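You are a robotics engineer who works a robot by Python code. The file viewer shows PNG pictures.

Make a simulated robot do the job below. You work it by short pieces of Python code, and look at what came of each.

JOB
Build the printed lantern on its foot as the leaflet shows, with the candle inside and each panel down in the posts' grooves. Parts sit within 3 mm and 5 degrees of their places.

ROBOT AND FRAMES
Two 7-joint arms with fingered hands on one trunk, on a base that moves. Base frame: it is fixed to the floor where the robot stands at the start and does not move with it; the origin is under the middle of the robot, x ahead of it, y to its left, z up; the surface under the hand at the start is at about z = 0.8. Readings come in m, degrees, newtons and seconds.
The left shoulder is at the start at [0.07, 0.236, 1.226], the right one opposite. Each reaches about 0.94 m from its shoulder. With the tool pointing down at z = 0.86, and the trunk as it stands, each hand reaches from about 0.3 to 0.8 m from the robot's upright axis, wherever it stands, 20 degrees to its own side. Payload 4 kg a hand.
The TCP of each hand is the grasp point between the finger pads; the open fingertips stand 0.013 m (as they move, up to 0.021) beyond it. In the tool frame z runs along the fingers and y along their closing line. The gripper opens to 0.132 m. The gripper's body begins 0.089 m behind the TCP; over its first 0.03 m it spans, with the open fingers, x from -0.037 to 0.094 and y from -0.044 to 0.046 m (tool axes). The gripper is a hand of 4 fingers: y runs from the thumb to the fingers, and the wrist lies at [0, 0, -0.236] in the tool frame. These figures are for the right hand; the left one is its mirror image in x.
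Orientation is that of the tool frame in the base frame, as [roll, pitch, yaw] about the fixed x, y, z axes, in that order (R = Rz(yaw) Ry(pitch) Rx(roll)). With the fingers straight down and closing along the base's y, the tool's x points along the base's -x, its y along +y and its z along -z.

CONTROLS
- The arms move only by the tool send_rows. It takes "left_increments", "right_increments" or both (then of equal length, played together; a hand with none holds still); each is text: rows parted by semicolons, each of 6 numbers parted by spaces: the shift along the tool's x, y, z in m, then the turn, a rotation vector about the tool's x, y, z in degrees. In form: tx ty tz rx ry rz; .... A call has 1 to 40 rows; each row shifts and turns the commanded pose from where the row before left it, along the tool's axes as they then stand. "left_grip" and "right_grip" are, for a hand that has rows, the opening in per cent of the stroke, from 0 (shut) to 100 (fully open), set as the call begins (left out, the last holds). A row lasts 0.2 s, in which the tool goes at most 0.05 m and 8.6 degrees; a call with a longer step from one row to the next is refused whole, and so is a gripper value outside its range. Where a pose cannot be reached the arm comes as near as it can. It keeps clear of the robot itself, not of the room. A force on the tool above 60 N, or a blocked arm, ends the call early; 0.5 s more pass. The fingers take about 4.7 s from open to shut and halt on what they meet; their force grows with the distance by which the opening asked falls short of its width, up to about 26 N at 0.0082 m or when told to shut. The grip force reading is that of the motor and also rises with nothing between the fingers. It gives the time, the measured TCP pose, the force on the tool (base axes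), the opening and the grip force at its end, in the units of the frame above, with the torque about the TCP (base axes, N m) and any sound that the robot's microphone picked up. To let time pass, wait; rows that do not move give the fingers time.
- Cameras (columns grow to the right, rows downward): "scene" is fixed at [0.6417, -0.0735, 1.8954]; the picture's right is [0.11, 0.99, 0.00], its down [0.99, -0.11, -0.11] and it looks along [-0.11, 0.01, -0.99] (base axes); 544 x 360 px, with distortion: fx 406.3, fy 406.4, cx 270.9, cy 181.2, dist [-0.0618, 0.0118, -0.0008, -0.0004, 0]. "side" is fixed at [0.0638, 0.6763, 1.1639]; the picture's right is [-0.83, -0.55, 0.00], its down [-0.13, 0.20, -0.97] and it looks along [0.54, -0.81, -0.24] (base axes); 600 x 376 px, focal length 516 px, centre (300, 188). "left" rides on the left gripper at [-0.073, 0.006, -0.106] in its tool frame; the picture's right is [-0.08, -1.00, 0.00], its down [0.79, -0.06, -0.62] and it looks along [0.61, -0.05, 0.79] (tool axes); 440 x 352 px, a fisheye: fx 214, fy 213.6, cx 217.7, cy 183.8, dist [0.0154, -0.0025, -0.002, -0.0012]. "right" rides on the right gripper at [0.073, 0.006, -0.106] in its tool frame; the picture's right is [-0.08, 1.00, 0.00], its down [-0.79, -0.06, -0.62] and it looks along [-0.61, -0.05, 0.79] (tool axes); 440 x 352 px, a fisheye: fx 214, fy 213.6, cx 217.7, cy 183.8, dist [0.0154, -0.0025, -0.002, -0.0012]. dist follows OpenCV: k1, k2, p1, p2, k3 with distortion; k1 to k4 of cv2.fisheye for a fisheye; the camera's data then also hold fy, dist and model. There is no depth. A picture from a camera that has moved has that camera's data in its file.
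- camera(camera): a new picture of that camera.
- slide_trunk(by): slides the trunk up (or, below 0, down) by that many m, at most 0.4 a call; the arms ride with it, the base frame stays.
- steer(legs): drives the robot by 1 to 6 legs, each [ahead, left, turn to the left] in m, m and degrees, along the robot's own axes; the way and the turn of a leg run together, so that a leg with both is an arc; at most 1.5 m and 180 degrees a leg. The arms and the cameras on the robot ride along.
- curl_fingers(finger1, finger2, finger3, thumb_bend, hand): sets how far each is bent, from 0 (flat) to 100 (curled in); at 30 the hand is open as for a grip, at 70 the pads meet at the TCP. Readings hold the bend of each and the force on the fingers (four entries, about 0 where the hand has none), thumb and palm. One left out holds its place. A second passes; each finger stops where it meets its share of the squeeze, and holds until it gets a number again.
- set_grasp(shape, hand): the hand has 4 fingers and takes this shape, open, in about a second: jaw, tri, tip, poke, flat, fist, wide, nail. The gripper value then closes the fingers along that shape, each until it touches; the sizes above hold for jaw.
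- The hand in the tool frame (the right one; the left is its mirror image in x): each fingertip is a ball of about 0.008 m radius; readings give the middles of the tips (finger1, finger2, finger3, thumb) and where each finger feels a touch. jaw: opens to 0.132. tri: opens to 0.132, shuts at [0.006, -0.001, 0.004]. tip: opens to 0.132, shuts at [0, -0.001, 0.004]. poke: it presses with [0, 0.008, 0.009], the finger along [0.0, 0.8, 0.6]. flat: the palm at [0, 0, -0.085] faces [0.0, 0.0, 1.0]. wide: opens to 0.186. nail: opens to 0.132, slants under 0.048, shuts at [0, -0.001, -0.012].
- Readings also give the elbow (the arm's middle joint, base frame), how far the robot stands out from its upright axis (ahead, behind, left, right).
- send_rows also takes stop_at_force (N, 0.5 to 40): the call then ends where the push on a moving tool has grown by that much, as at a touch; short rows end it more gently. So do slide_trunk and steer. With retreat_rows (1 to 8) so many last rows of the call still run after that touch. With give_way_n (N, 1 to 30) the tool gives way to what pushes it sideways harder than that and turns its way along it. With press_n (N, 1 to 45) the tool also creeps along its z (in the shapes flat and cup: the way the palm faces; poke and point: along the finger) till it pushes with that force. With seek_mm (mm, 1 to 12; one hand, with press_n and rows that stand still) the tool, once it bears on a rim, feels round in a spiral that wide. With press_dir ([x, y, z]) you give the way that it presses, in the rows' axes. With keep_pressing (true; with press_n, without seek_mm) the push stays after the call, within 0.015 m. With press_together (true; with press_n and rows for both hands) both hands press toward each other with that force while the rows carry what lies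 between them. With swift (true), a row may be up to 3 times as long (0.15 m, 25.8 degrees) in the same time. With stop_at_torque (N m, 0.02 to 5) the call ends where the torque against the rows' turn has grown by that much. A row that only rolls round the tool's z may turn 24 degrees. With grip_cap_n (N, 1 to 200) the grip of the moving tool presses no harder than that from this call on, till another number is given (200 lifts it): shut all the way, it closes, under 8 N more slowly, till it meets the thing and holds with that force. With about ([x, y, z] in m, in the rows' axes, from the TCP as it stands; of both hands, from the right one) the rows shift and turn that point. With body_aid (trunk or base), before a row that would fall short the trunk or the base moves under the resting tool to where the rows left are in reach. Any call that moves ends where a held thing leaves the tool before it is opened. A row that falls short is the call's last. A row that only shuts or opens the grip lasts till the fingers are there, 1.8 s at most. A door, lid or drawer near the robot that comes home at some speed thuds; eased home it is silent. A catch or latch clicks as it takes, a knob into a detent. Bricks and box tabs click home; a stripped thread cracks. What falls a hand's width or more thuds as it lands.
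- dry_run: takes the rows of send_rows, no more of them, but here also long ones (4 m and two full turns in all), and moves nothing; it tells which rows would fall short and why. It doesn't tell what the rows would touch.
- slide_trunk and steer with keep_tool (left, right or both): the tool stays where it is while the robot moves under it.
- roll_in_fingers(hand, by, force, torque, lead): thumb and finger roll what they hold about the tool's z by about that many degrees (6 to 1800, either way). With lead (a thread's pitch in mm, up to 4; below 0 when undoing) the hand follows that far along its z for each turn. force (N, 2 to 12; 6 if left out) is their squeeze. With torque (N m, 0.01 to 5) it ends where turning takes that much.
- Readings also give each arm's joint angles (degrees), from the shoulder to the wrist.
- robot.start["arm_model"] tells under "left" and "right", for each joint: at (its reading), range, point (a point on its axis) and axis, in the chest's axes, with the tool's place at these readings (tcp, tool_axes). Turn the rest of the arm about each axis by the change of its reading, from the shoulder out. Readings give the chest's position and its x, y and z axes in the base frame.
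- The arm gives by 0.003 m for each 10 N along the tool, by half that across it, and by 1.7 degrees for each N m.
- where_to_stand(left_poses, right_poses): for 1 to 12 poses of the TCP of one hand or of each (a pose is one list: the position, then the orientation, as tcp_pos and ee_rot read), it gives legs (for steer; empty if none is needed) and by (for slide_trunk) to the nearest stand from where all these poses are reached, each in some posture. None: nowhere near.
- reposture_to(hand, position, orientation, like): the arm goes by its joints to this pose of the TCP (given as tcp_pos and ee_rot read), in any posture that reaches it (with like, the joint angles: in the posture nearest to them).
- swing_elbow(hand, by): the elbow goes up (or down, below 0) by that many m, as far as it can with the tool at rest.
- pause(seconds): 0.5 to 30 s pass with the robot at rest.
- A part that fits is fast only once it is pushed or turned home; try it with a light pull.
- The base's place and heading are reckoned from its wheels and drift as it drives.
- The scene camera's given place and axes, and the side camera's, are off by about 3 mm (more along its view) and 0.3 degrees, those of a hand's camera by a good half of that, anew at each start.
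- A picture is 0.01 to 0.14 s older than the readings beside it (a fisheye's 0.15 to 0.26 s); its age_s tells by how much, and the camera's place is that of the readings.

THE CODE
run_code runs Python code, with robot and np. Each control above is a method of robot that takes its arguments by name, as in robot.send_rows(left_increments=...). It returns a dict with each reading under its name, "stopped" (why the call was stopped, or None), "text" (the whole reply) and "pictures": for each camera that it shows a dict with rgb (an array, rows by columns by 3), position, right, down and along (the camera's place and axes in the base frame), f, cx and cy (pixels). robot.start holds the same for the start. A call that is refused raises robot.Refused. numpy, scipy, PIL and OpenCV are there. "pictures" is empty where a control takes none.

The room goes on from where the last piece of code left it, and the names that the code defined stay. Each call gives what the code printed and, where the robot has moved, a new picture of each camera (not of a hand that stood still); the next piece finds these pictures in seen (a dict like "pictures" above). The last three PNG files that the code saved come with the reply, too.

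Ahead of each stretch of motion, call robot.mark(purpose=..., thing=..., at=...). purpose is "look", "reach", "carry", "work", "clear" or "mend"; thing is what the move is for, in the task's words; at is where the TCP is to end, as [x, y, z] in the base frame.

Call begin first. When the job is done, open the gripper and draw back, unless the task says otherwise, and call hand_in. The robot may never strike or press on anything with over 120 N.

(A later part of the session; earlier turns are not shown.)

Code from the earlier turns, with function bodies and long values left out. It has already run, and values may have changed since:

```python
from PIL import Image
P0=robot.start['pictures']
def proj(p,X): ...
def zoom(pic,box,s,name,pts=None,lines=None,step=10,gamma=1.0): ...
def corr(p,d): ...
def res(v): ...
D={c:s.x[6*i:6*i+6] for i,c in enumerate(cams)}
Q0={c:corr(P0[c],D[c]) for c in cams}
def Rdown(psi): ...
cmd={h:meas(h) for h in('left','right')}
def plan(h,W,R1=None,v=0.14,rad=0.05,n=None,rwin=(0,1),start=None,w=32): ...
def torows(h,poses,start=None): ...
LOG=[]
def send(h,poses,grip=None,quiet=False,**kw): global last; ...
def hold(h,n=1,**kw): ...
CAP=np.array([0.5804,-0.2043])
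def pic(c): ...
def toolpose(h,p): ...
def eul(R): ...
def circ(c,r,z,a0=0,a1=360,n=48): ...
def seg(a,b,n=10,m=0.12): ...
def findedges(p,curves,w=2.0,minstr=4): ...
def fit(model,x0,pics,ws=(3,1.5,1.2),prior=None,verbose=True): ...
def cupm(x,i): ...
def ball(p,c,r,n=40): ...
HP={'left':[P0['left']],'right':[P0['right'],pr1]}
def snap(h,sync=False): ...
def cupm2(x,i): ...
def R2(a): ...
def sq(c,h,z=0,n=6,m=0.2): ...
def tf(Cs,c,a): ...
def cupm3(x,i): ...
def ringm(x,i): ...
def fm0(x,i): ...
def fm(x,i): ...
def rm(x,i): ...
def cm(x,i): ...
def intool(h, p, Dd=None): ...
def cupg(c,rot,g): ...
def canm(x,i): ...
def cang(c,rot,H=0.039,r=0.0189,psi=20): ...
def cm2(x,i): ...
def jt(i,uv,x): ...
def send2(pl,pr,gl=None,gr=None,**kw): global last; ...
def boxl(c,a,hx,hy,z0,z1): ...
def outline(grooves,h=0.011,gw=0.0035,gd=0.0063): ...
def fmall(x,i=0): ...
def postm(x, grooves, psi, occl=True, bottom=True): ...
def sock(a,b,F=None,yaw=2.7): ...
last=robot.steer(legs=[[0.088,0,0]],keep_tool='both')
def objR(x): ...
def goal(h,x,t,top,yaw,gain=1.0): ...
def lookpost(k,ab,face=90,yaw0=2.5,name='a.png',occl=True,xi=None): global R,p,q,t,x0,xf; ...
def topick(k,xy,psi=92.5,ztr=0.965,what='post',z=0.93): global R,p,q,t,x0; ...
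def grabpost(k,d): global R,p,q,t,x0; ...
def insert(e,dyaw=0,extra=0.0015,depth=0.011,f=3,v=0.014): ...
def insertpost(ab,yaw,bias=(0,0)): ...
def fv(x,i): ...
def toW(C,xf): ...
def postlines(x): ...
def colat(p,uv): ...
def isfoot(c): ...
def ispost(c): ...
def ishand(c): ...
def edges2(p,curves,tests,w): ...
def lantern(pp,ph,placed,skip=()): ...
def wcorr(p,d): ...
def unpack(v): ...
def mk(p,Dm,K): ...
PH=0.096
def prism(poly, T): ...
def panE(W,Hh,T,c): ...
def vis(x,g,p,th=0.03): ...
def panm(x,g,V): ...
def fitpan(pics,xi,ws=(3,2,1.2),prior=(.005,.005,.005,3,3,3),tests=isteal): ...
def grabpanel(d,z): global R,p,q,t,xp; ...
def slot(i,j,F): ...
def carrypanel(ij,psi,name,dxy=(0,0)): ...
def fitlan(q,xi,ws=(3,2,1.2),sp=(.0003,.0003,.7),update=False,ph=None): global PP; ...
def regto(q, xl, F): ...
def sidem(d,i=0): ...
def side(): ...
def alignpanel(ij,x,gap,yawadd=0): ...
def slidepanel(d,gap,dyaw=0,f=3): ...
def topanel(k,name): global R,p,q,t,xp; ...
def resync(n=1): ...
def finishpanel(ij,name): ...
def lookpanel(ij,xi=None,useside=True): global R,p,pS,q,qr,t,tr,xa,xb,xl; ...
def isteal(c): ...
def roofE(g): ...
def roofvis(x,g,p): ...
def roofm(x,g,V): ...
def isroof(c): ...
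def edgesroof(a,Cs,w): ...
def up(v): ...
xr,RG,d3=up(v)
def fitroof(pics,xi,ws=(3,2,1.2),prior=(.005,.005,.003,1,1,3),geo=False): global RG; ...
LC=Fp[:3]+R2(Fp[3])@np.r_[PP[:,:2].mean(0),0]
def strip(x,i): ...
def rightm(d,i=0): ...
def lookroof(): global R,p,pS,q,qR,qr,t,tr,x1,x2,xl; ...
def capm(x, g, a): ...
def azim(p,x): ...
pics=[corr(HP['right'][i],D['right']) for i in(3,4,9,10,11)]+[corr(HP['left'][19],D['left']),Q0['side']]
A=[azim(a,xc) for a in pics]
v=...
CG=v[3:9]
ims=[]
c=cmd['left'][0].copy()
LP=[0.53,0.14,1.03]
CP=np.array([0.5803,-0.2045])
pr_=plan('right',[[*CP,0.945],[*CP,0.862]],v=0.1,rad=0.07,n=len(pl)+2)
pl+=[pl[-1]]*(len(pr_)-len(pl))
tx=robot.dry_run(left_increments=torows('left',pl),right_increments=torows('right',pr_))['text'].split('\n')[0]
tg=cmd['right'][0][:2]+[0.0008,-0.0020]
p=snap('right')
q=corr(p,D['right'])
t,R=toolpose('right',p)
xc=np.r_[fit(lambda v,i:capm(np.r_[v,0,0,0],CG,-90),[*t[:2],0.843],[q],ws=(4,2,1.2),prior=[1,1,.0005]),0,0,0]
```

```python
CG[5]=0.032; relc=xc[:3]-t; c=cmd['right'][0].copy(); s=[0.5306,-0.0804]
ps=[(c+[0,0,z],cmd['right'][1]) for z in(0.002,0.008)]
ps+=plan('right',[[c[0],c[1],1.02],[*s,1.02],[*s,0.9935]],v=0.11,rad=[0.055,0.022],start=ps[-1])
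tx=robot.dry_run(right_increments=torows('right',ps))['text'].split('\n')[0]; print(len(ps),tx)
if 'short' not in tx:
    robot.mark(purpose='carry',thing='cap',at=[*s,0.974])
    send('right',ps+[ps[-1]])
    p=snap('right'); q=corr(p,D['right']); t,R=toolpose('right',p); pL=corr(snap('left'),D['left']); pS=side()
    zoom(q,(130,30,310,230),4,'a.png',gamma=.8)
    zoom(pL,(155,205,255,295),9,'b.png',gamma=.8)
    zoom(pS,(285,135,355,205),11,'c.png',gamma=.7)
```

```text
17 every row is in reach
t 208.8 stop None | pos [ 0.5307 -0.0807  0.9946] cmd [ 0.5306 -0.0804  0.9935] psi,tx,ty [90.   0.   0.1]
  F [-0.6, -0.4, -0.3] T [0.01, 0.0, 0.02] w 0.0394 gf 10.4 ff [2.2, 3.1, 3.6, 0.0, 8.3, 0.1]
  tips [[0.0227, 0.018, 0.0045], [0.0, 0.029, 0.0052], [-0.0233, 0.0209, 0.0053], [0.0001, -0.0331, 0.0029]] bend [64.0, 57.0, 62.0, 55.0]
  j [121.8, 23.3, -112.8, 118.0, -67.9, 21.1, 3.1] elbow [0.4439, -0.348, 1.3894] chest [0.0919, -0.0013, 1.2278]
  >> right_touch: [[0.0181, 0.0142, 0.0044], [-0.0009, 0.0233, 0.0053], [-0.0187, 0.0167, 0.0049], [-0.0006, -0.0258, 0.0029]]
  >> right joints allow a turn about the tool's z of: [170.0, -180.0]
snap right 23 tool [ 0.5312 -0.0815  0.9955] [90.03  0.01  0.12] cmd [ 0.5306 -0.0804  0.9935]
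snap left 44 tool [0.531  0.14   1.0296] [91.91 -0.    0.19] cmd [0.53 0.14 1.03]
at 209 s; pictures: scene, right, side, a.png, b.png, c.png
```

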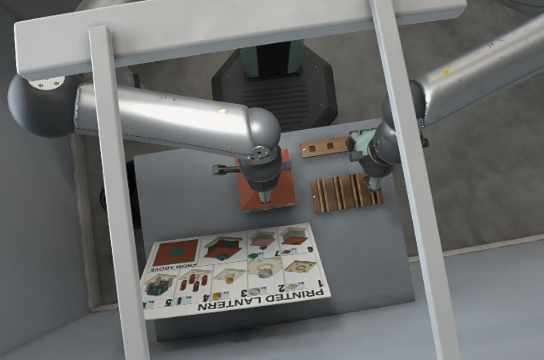

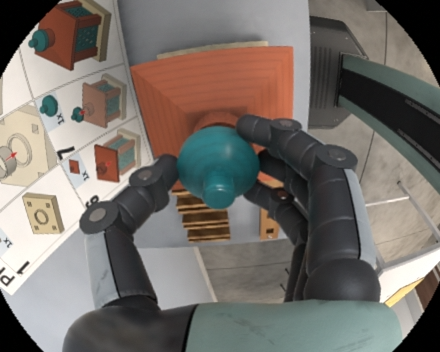

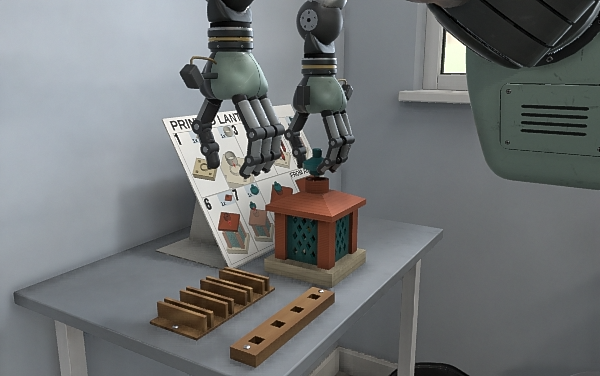

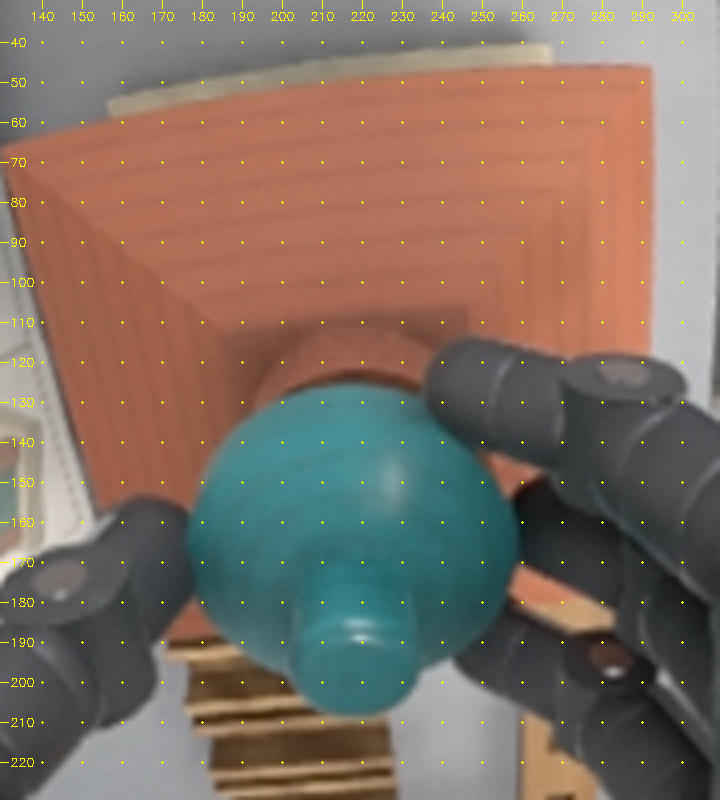

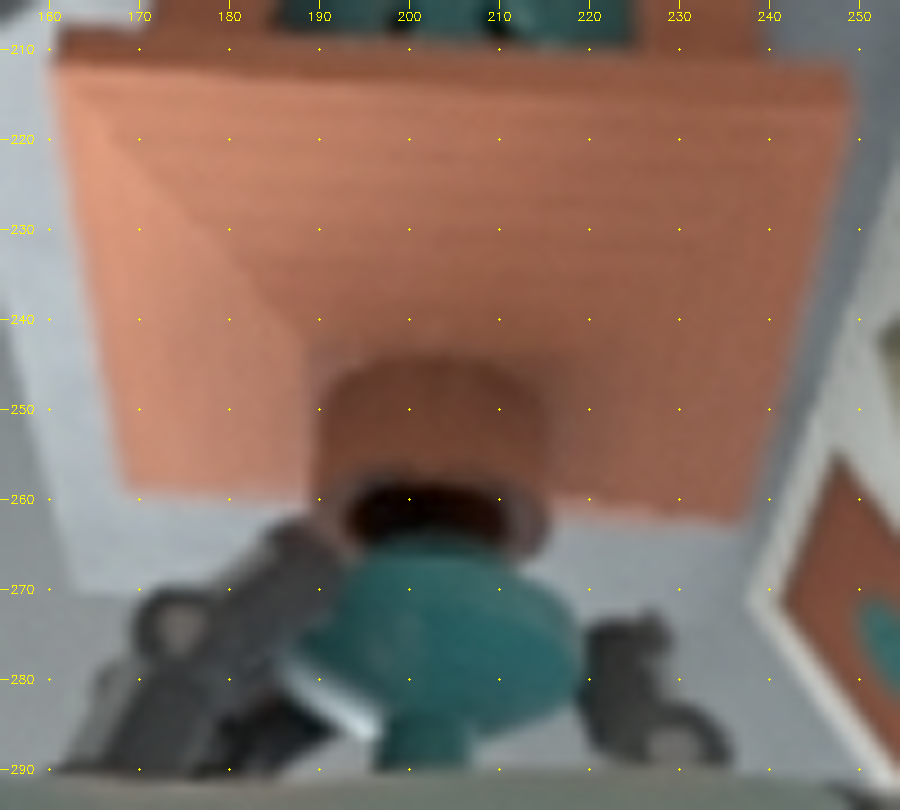

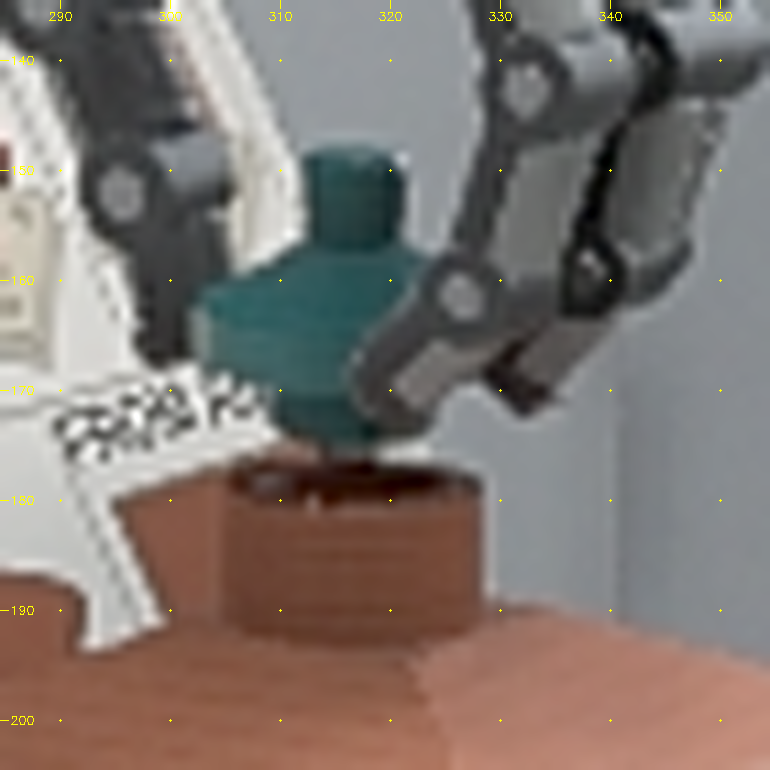

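```python
pr0=(.005,.005,.002,.1,.1,2); XR=np.array([0.5312,-0.0773,0.9125,0,0,2.3])
xrR=fitroof([q],XR+[-.002,-.002,0,0,0,0],prior=pr0); xrL=fitroof([pL],XR,prior=pr0); xrS=fitroof([pS],XR,prior=(.0005,.0005,.001,.1,.1,.2),ws=(1.5,1.2))
cs=[wcorr(a,np.r_[XR[:3]-x[:3],0,0,0]) for a,x in((q,xrR),(pL,xrL),(pS,xrS))]
tr=t+XR[:3]-xrR[:3]
def capR(x):
    g=CG; a=-90
    Cs=[circ((0,0),g[0],0,a+100,a+260,16),circ((0,0),g[2],-g[3],a+85,a+140,14),circ((0,0),g[2],-g[3],a-140,a-85,14),circ((0,0),g[4],-g[5],a-20,a+65,20)]
    return [objR(x).apply(C)+x[:3] for C in Cs]
q22=corr(HP['right'][22],D['right']); t22,_=toolpose('right',HP['right'][22])
v22=fit(lambda v,i:capR(np.r_[v,0]),[*(t22+relc),0,0],[q22],prior=[1,1,.0002,.05,.05]); print(v22[:3]-t22)
v=fit(lambda v,i:capR(np.r_[v,0]),[*(tr+relc),0,0],cs[:1],prior=[1,1,.0002,1,1]); xc=np.r_[v,0]; print(v[:3]-tr)
pb=xc[:3]+objR(xc).apply([0,0,-0.043]); print('plug-hole',pb-XR[:3]-[0,0,RG[6]])
def caplines(x): return [objR(x).apply(circ((0,0),r,-z))+x[:3] for r,z in((.008,0),(.008,.014),(.0248,.024),(.0248,.032),(.0135,.043))]
rl=[circ(XR[:2],r,XR[2]+RG[6]) for r in RG[4:6]]
a=zoom(cs[1],(175,240,235,295),11,None,lines=caplines(xc)+rl,gamma=.8); b=zoom(cs[2],(288,140,348,195),11,None,lines=caplines(xc)+rl,gamma=.7)
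Image.fromarray(np.hstack([a,b])).save('a.png')
```

```text
roof [ 0.5303 -0.0787  0.9158 -0.0023 -0.049   2.4669] [80] 0.32
roof [ 0.5313 -0.0776  0.9125 -0.0056 -0.0204  2.2693] [162] 0.28
roof [ 0.5311 -0.0772  0.9124 -0.0301  0.0148  2.3211] [158] 0.36
fit [ 0.5796 -0.206   0.8434 -0.004  -0.1007] n 64 med 0.23
[-0.0005  0.0016  0.0228]
fit [ 0.5313 -0.0785  1.0154 -0.8628 -0.9394] n 61 med 0.183
[-0.0008  0.0016  0.0232]
plug-hole [ 0.0008 -0.0018  0.0087]
at 209 s; pictures: a.png
```

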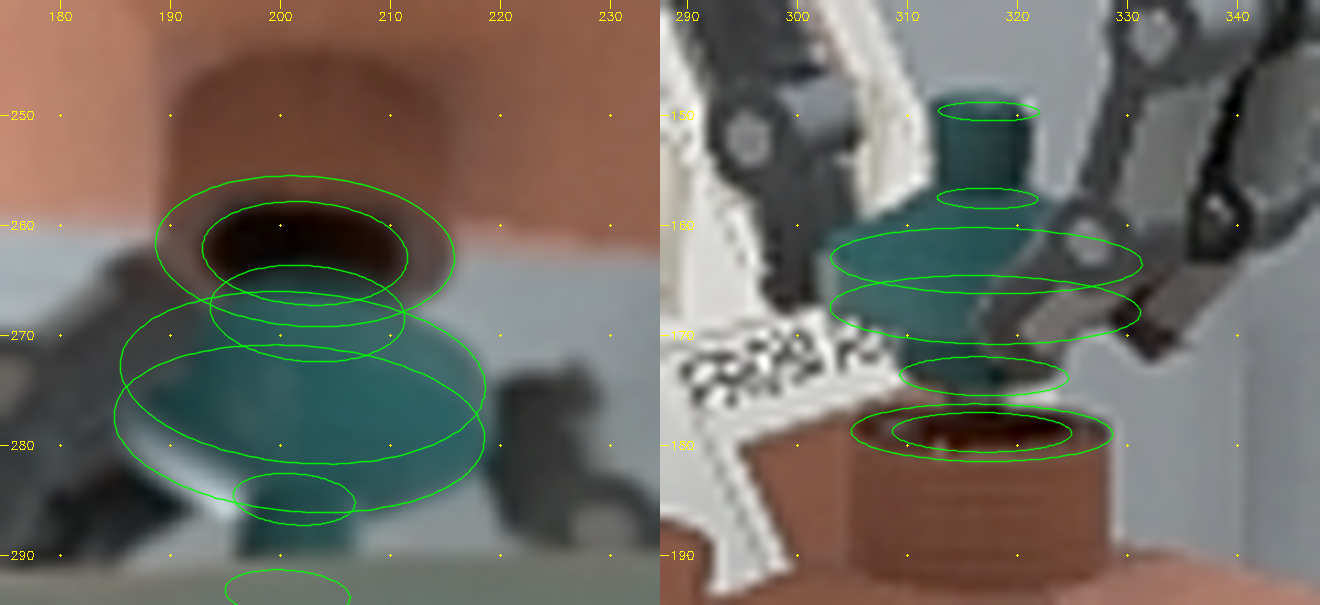

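```python
c=cmd['right'][0]+[-0.0007,0.0008,0]
send('right',plan('right',[c-[0,0,0.004],c-[0,0,0.0225]],v=0.013,rad=0.003),stop_at_force=4)
p=snap('right'); q=corr(p,D['right']); t,R=toolpose('right',p); pL=corr(snap('left'),D['left']); pS=side()
xrL=fitroof([pL],XR,prior=pr0); pL=wcorr(pL,np.r_[XR[:3]-xrL[:3],0,0,0])
xs=np.r_[XR[:2],XR[2]+RG[6]+0.032,0,0,0]
a=zoom(pL,(175,240,235,295),10,None,lines=caplines(xs)[:4],gamma=.8); b=zoom(pS,(288,145,348,200),10,None,lines=caplines(xs)[:4],gamma=.7)
a2=zoom(pL,(175,240,235,295),10,None,gamma=.8); b2=zoom(pS,(288,145,348,200),10,None,gamma=.7)
Image.fromarray(np.vstack([np.hstack([a,b]),np.hstack([a2,b2])])).save('a.png')
```

```text
t 211.2 stop stopped in row 9 (right hand): the force on the tool changed by as much as was asked; the commanded pose now lies on the row's line, as far along as the tool got | pos [ 0.5295 -0.0788  0.975 ] cmd [ 0.5295 -0.0788  0.975 ] psi,tx,ty [90.   0.   0.1]
  F [0.5, -1.2, 1.0] T [-0.02, 0.0, -0.03] w 0.0394 gf 9.8 ff [2.6, 3.3, 3.9, 0.0, 9.1, 0.0]
  tips [[0.0227, 0.018, 0.0045], [0.0, 0.029, 0.0052], [-0.0233, 0.0209, 0.0053], [0.0001, -0.0331, 0.0029]] bend [64.0, 57.0, 62.0, 56.0]
  j [119.5, 22.8, -113.6, 118.0, -67.1, 18.4, 3.5] elbow [0.4502, -0.3432, 1.3802] chest [0.0919, -0.0013, 1.2277]
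  >> right_touch: [[0.0178, 0.0142, 0.0046], [-0.0004, 0.0228, 0.0057], [-0.0189, 0.0166, 0.005], [-0.0004, -0.0261, 0.0029]]
  >> right joints allow a turn about the tool's z of: [170.0, -180.0]
  >> stopped in row 9 (right hand): the force on the tool changed by as much as was asked; the commanded pose now lies on the row's line, as far along as the tool got
snap right 24 tool [ 0.53   -0.0815  0.9754] [90.    0.08  0.17] cmd [ 0.5295 -0.0788  0.975 ]
snap left 45 tool [0.5311 0.14   1.0294] [91.91  0.    0.21] cmd [0.53 0.14 1.03]
roof [ 0.5313 -0.0781  0.912   0.007   0.0059  2.2334] [128] 0.24
at 211 s; pictures: scene, right, side, a.png
```

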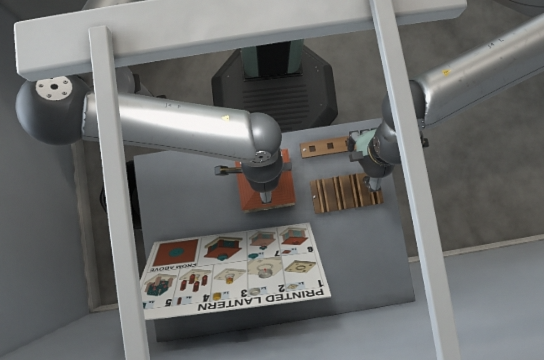

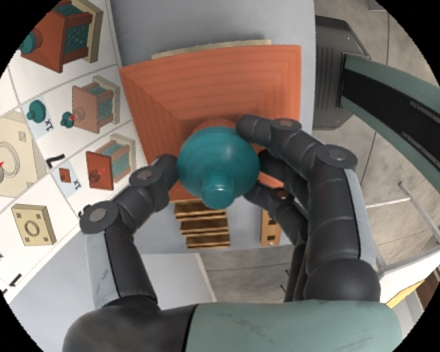

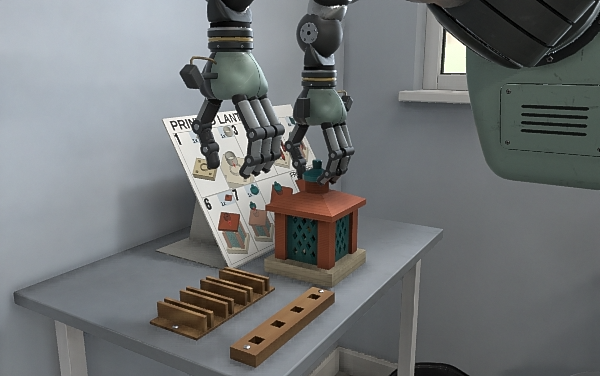

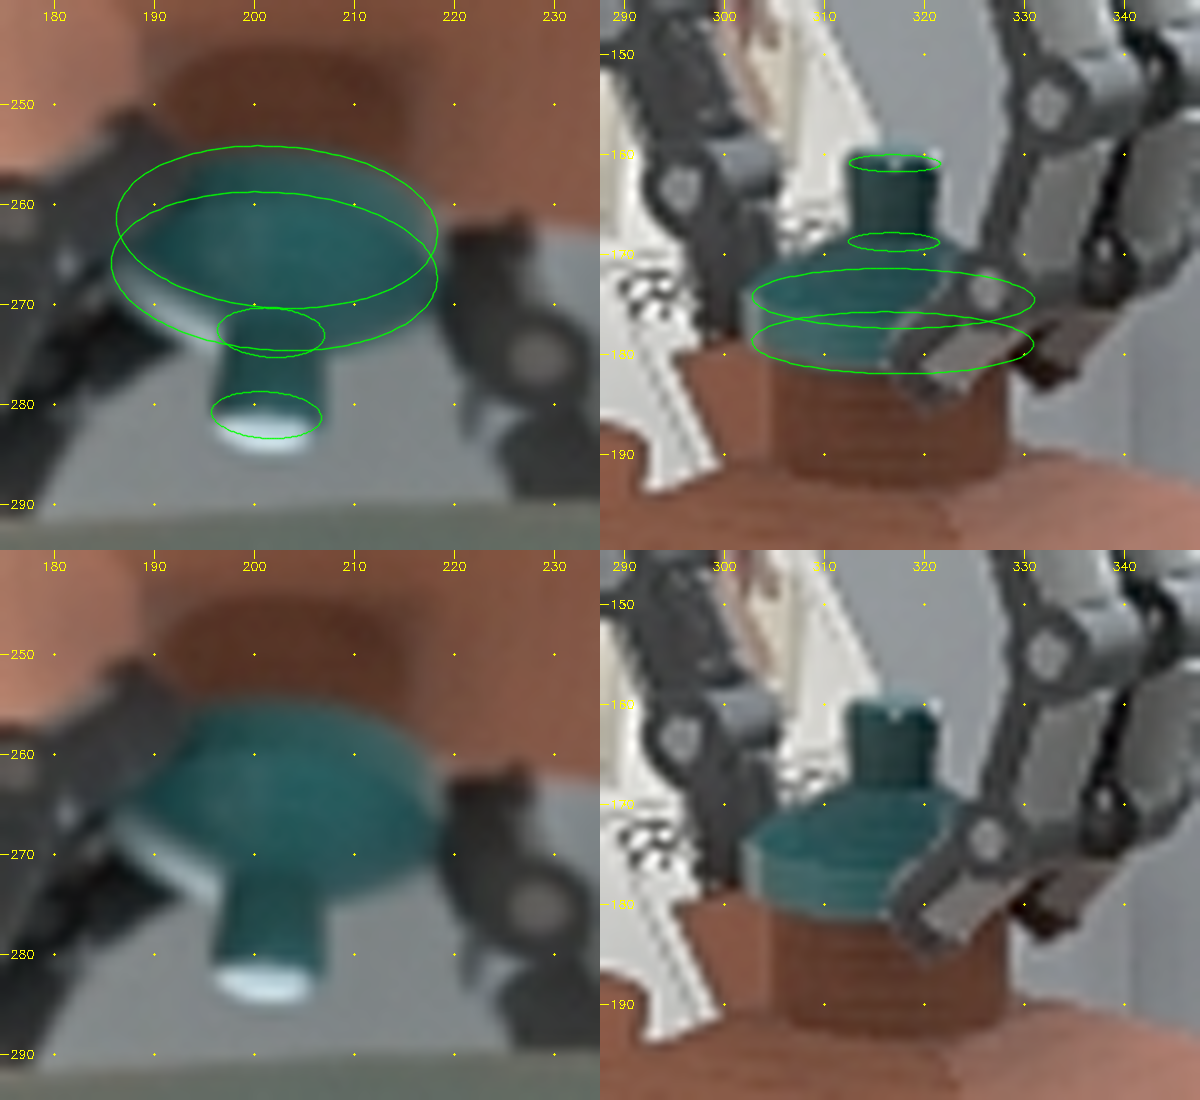

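```python
c=cmd['right'][0].copy(); RP=[0.52,-0.29,1.035]
robot.mark(purpose='clear',thing='cap',at=RP)
hold('right',1,grip=0.064,quiet=True)
ps=[(c+[0,0,z],cmd['right'][1]) for z in(0.003,0.010)]
ps+=plan('right',[[c[0],c[1],1.04],RP],v=0.13,rad=0.035,start=ps[-1])
send('right',ps,grip=0.12)
pL=corr(snap('left'),D['left']); pS=side(); qR=corr(snap('right'),D['right']); pT=corr(pic('scene'),D['scene'])
xrS=fitroof([pS,pT],XR,prior=(.003,.003,.003,2,2,2),ws=(1.5,1.2)); print(xrS[:3]-LC-[0,0,PH])
print('posts/foot shift in side view',fit(sidem,[0,0,0],[pS],ws=(1.5,1),prior=[.001]*3))
zoom(pS,(250,145,385,295),7,'a.png',gamma=.7)
a=zoom(pL,(140,160,270,295),5,None,gamma=.8); b=zoom(qR,(150,160,280,295),5,None,gamma=.8); Image.fromarray(np.hstack([a,b])).save('b.png')
Image.fromarray(np.vstack([zoom(P0['scene'],(125,115,425,335),3,None,step=50),zoom(pT,(125,115,425,335),3,None,step=50)])).save('c.png')
print([l for r in LOG for l in r['text'].split('\n') if any(w in l.lower() for w in('sound','thud','click','heard','crack'))])
```

```text
t 215.8 stop None | pos [ 0.5204 -0.2946  1.035 ] cmd [ 0.52  -0.29   1.035] psi,tx,ty [90.   0.1 -0. ]
  F [0.0, 0.7, -0.4] T [-0.01, 0.0, -0.01] w 0.1213 gf 0.1 ff [0.1, 0.1, 0.0, 0.0, 0.0, 0.0]
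  tips [[0.0228, 0.068, 0.0053], [-0.0009, 0.0686, 0.0055], [-0.023, 0.0684, 0.0049], [-0.0002, -0.069, 0.0037]] bend [33.0, 33.0, 34.0, 33.0]
  j [138.7, 54.1, -128.1, 124.7, -77.7, 23.7, -26.0] elbow [0.3189, -0.5036, 1.3839] chest [0.0908, -0.0012, 1.2285]
  >> right joints allow a turn about the tool's z of: [190.0, -140.0]
snap left 46 tool [0.5314 0.14   1.0301] [91.87  0.06  0.1 ] cmd [0.53 0.14 1.03]
snap right 25 tool [ 0.5207 -0.2946  1.0341] [90.09  0.15  0.01] cmd [ 0.52  -0.29   1.035]
roof [ 0.5311 -0.0776  0.9122 -0.1116  0.197   2.2164] [149, 120] 0.25
[-0.0002  0.0006 -0.0067]
fit [ 0.0002 -0.0009 -0.0004] n 117 med 0.159
posts/foot shift in side view [ 0.0002 -0.0009 -0.0004]
[]
at 216 s; pictures: scene, right, side, a.png, b.png, c.png
```

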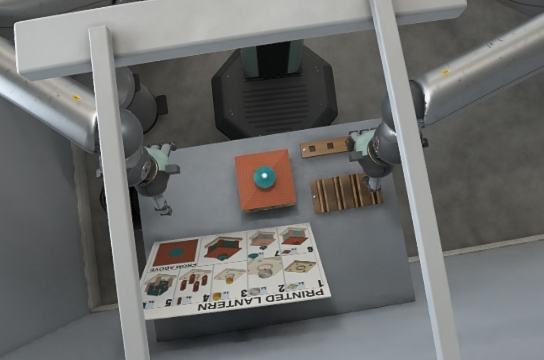

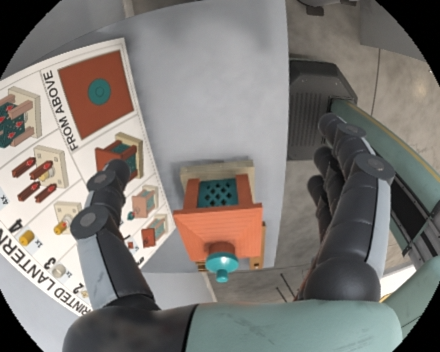

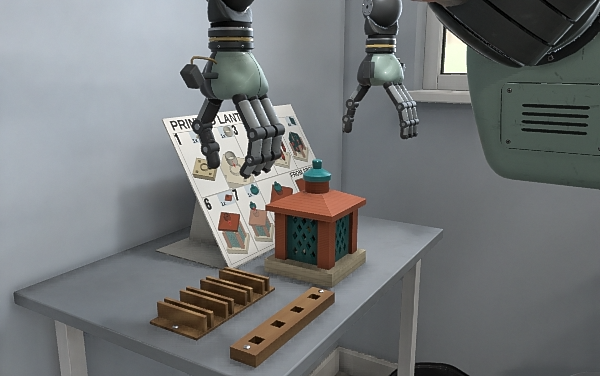

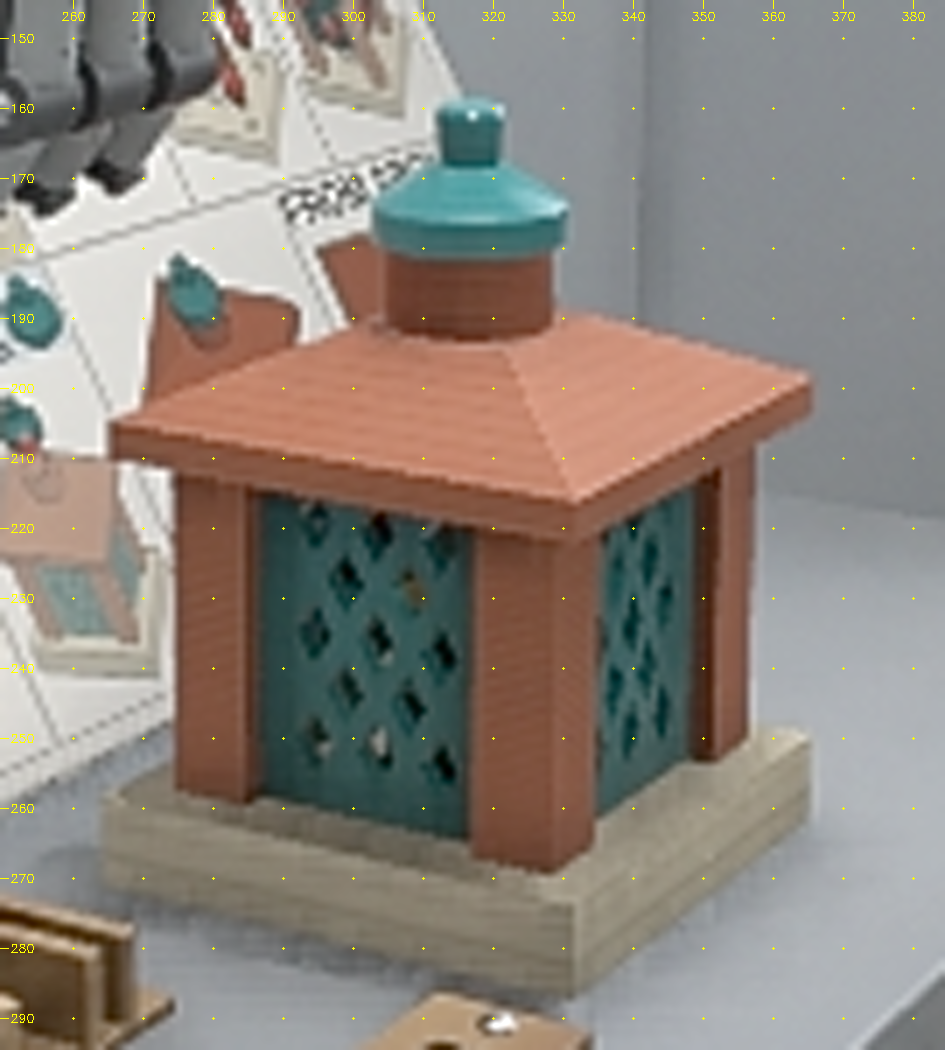

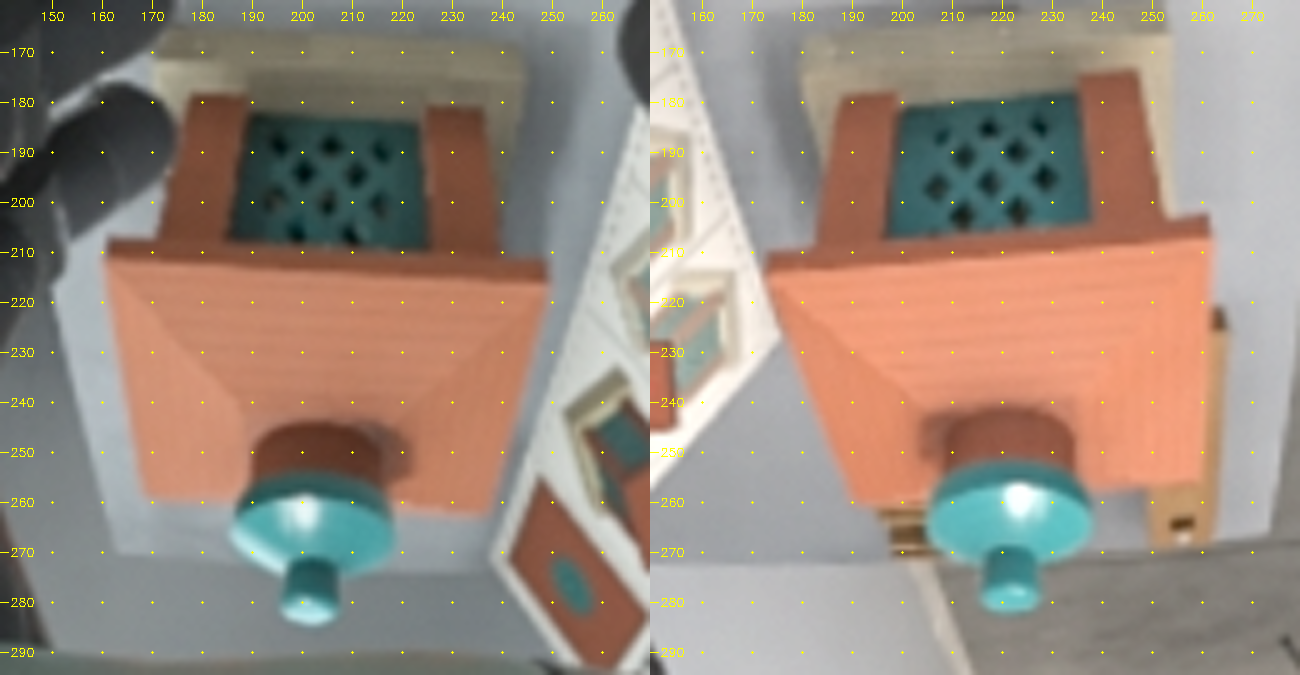

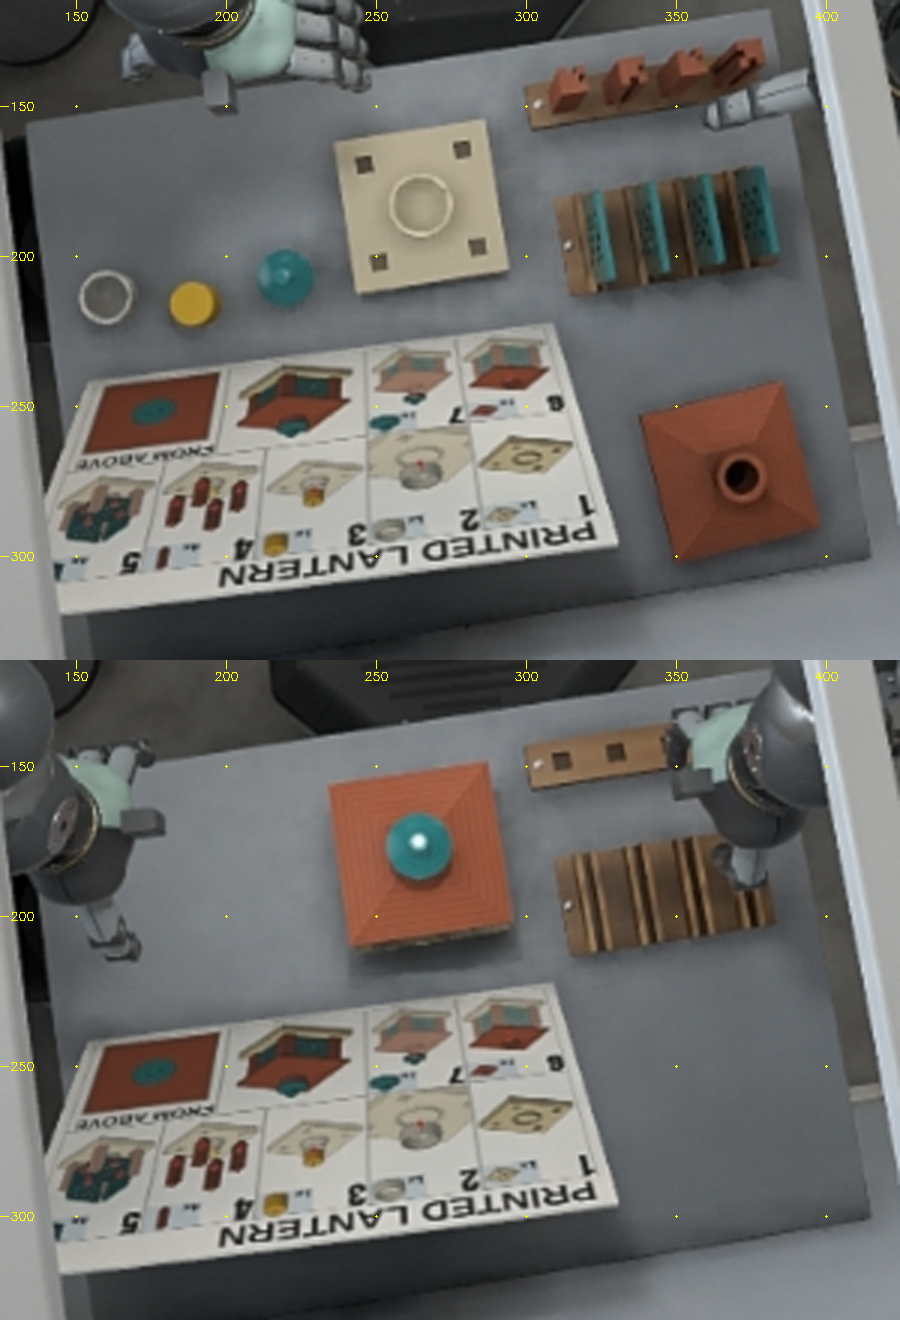

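Request:
hand_in()

```text
Handed in.
```

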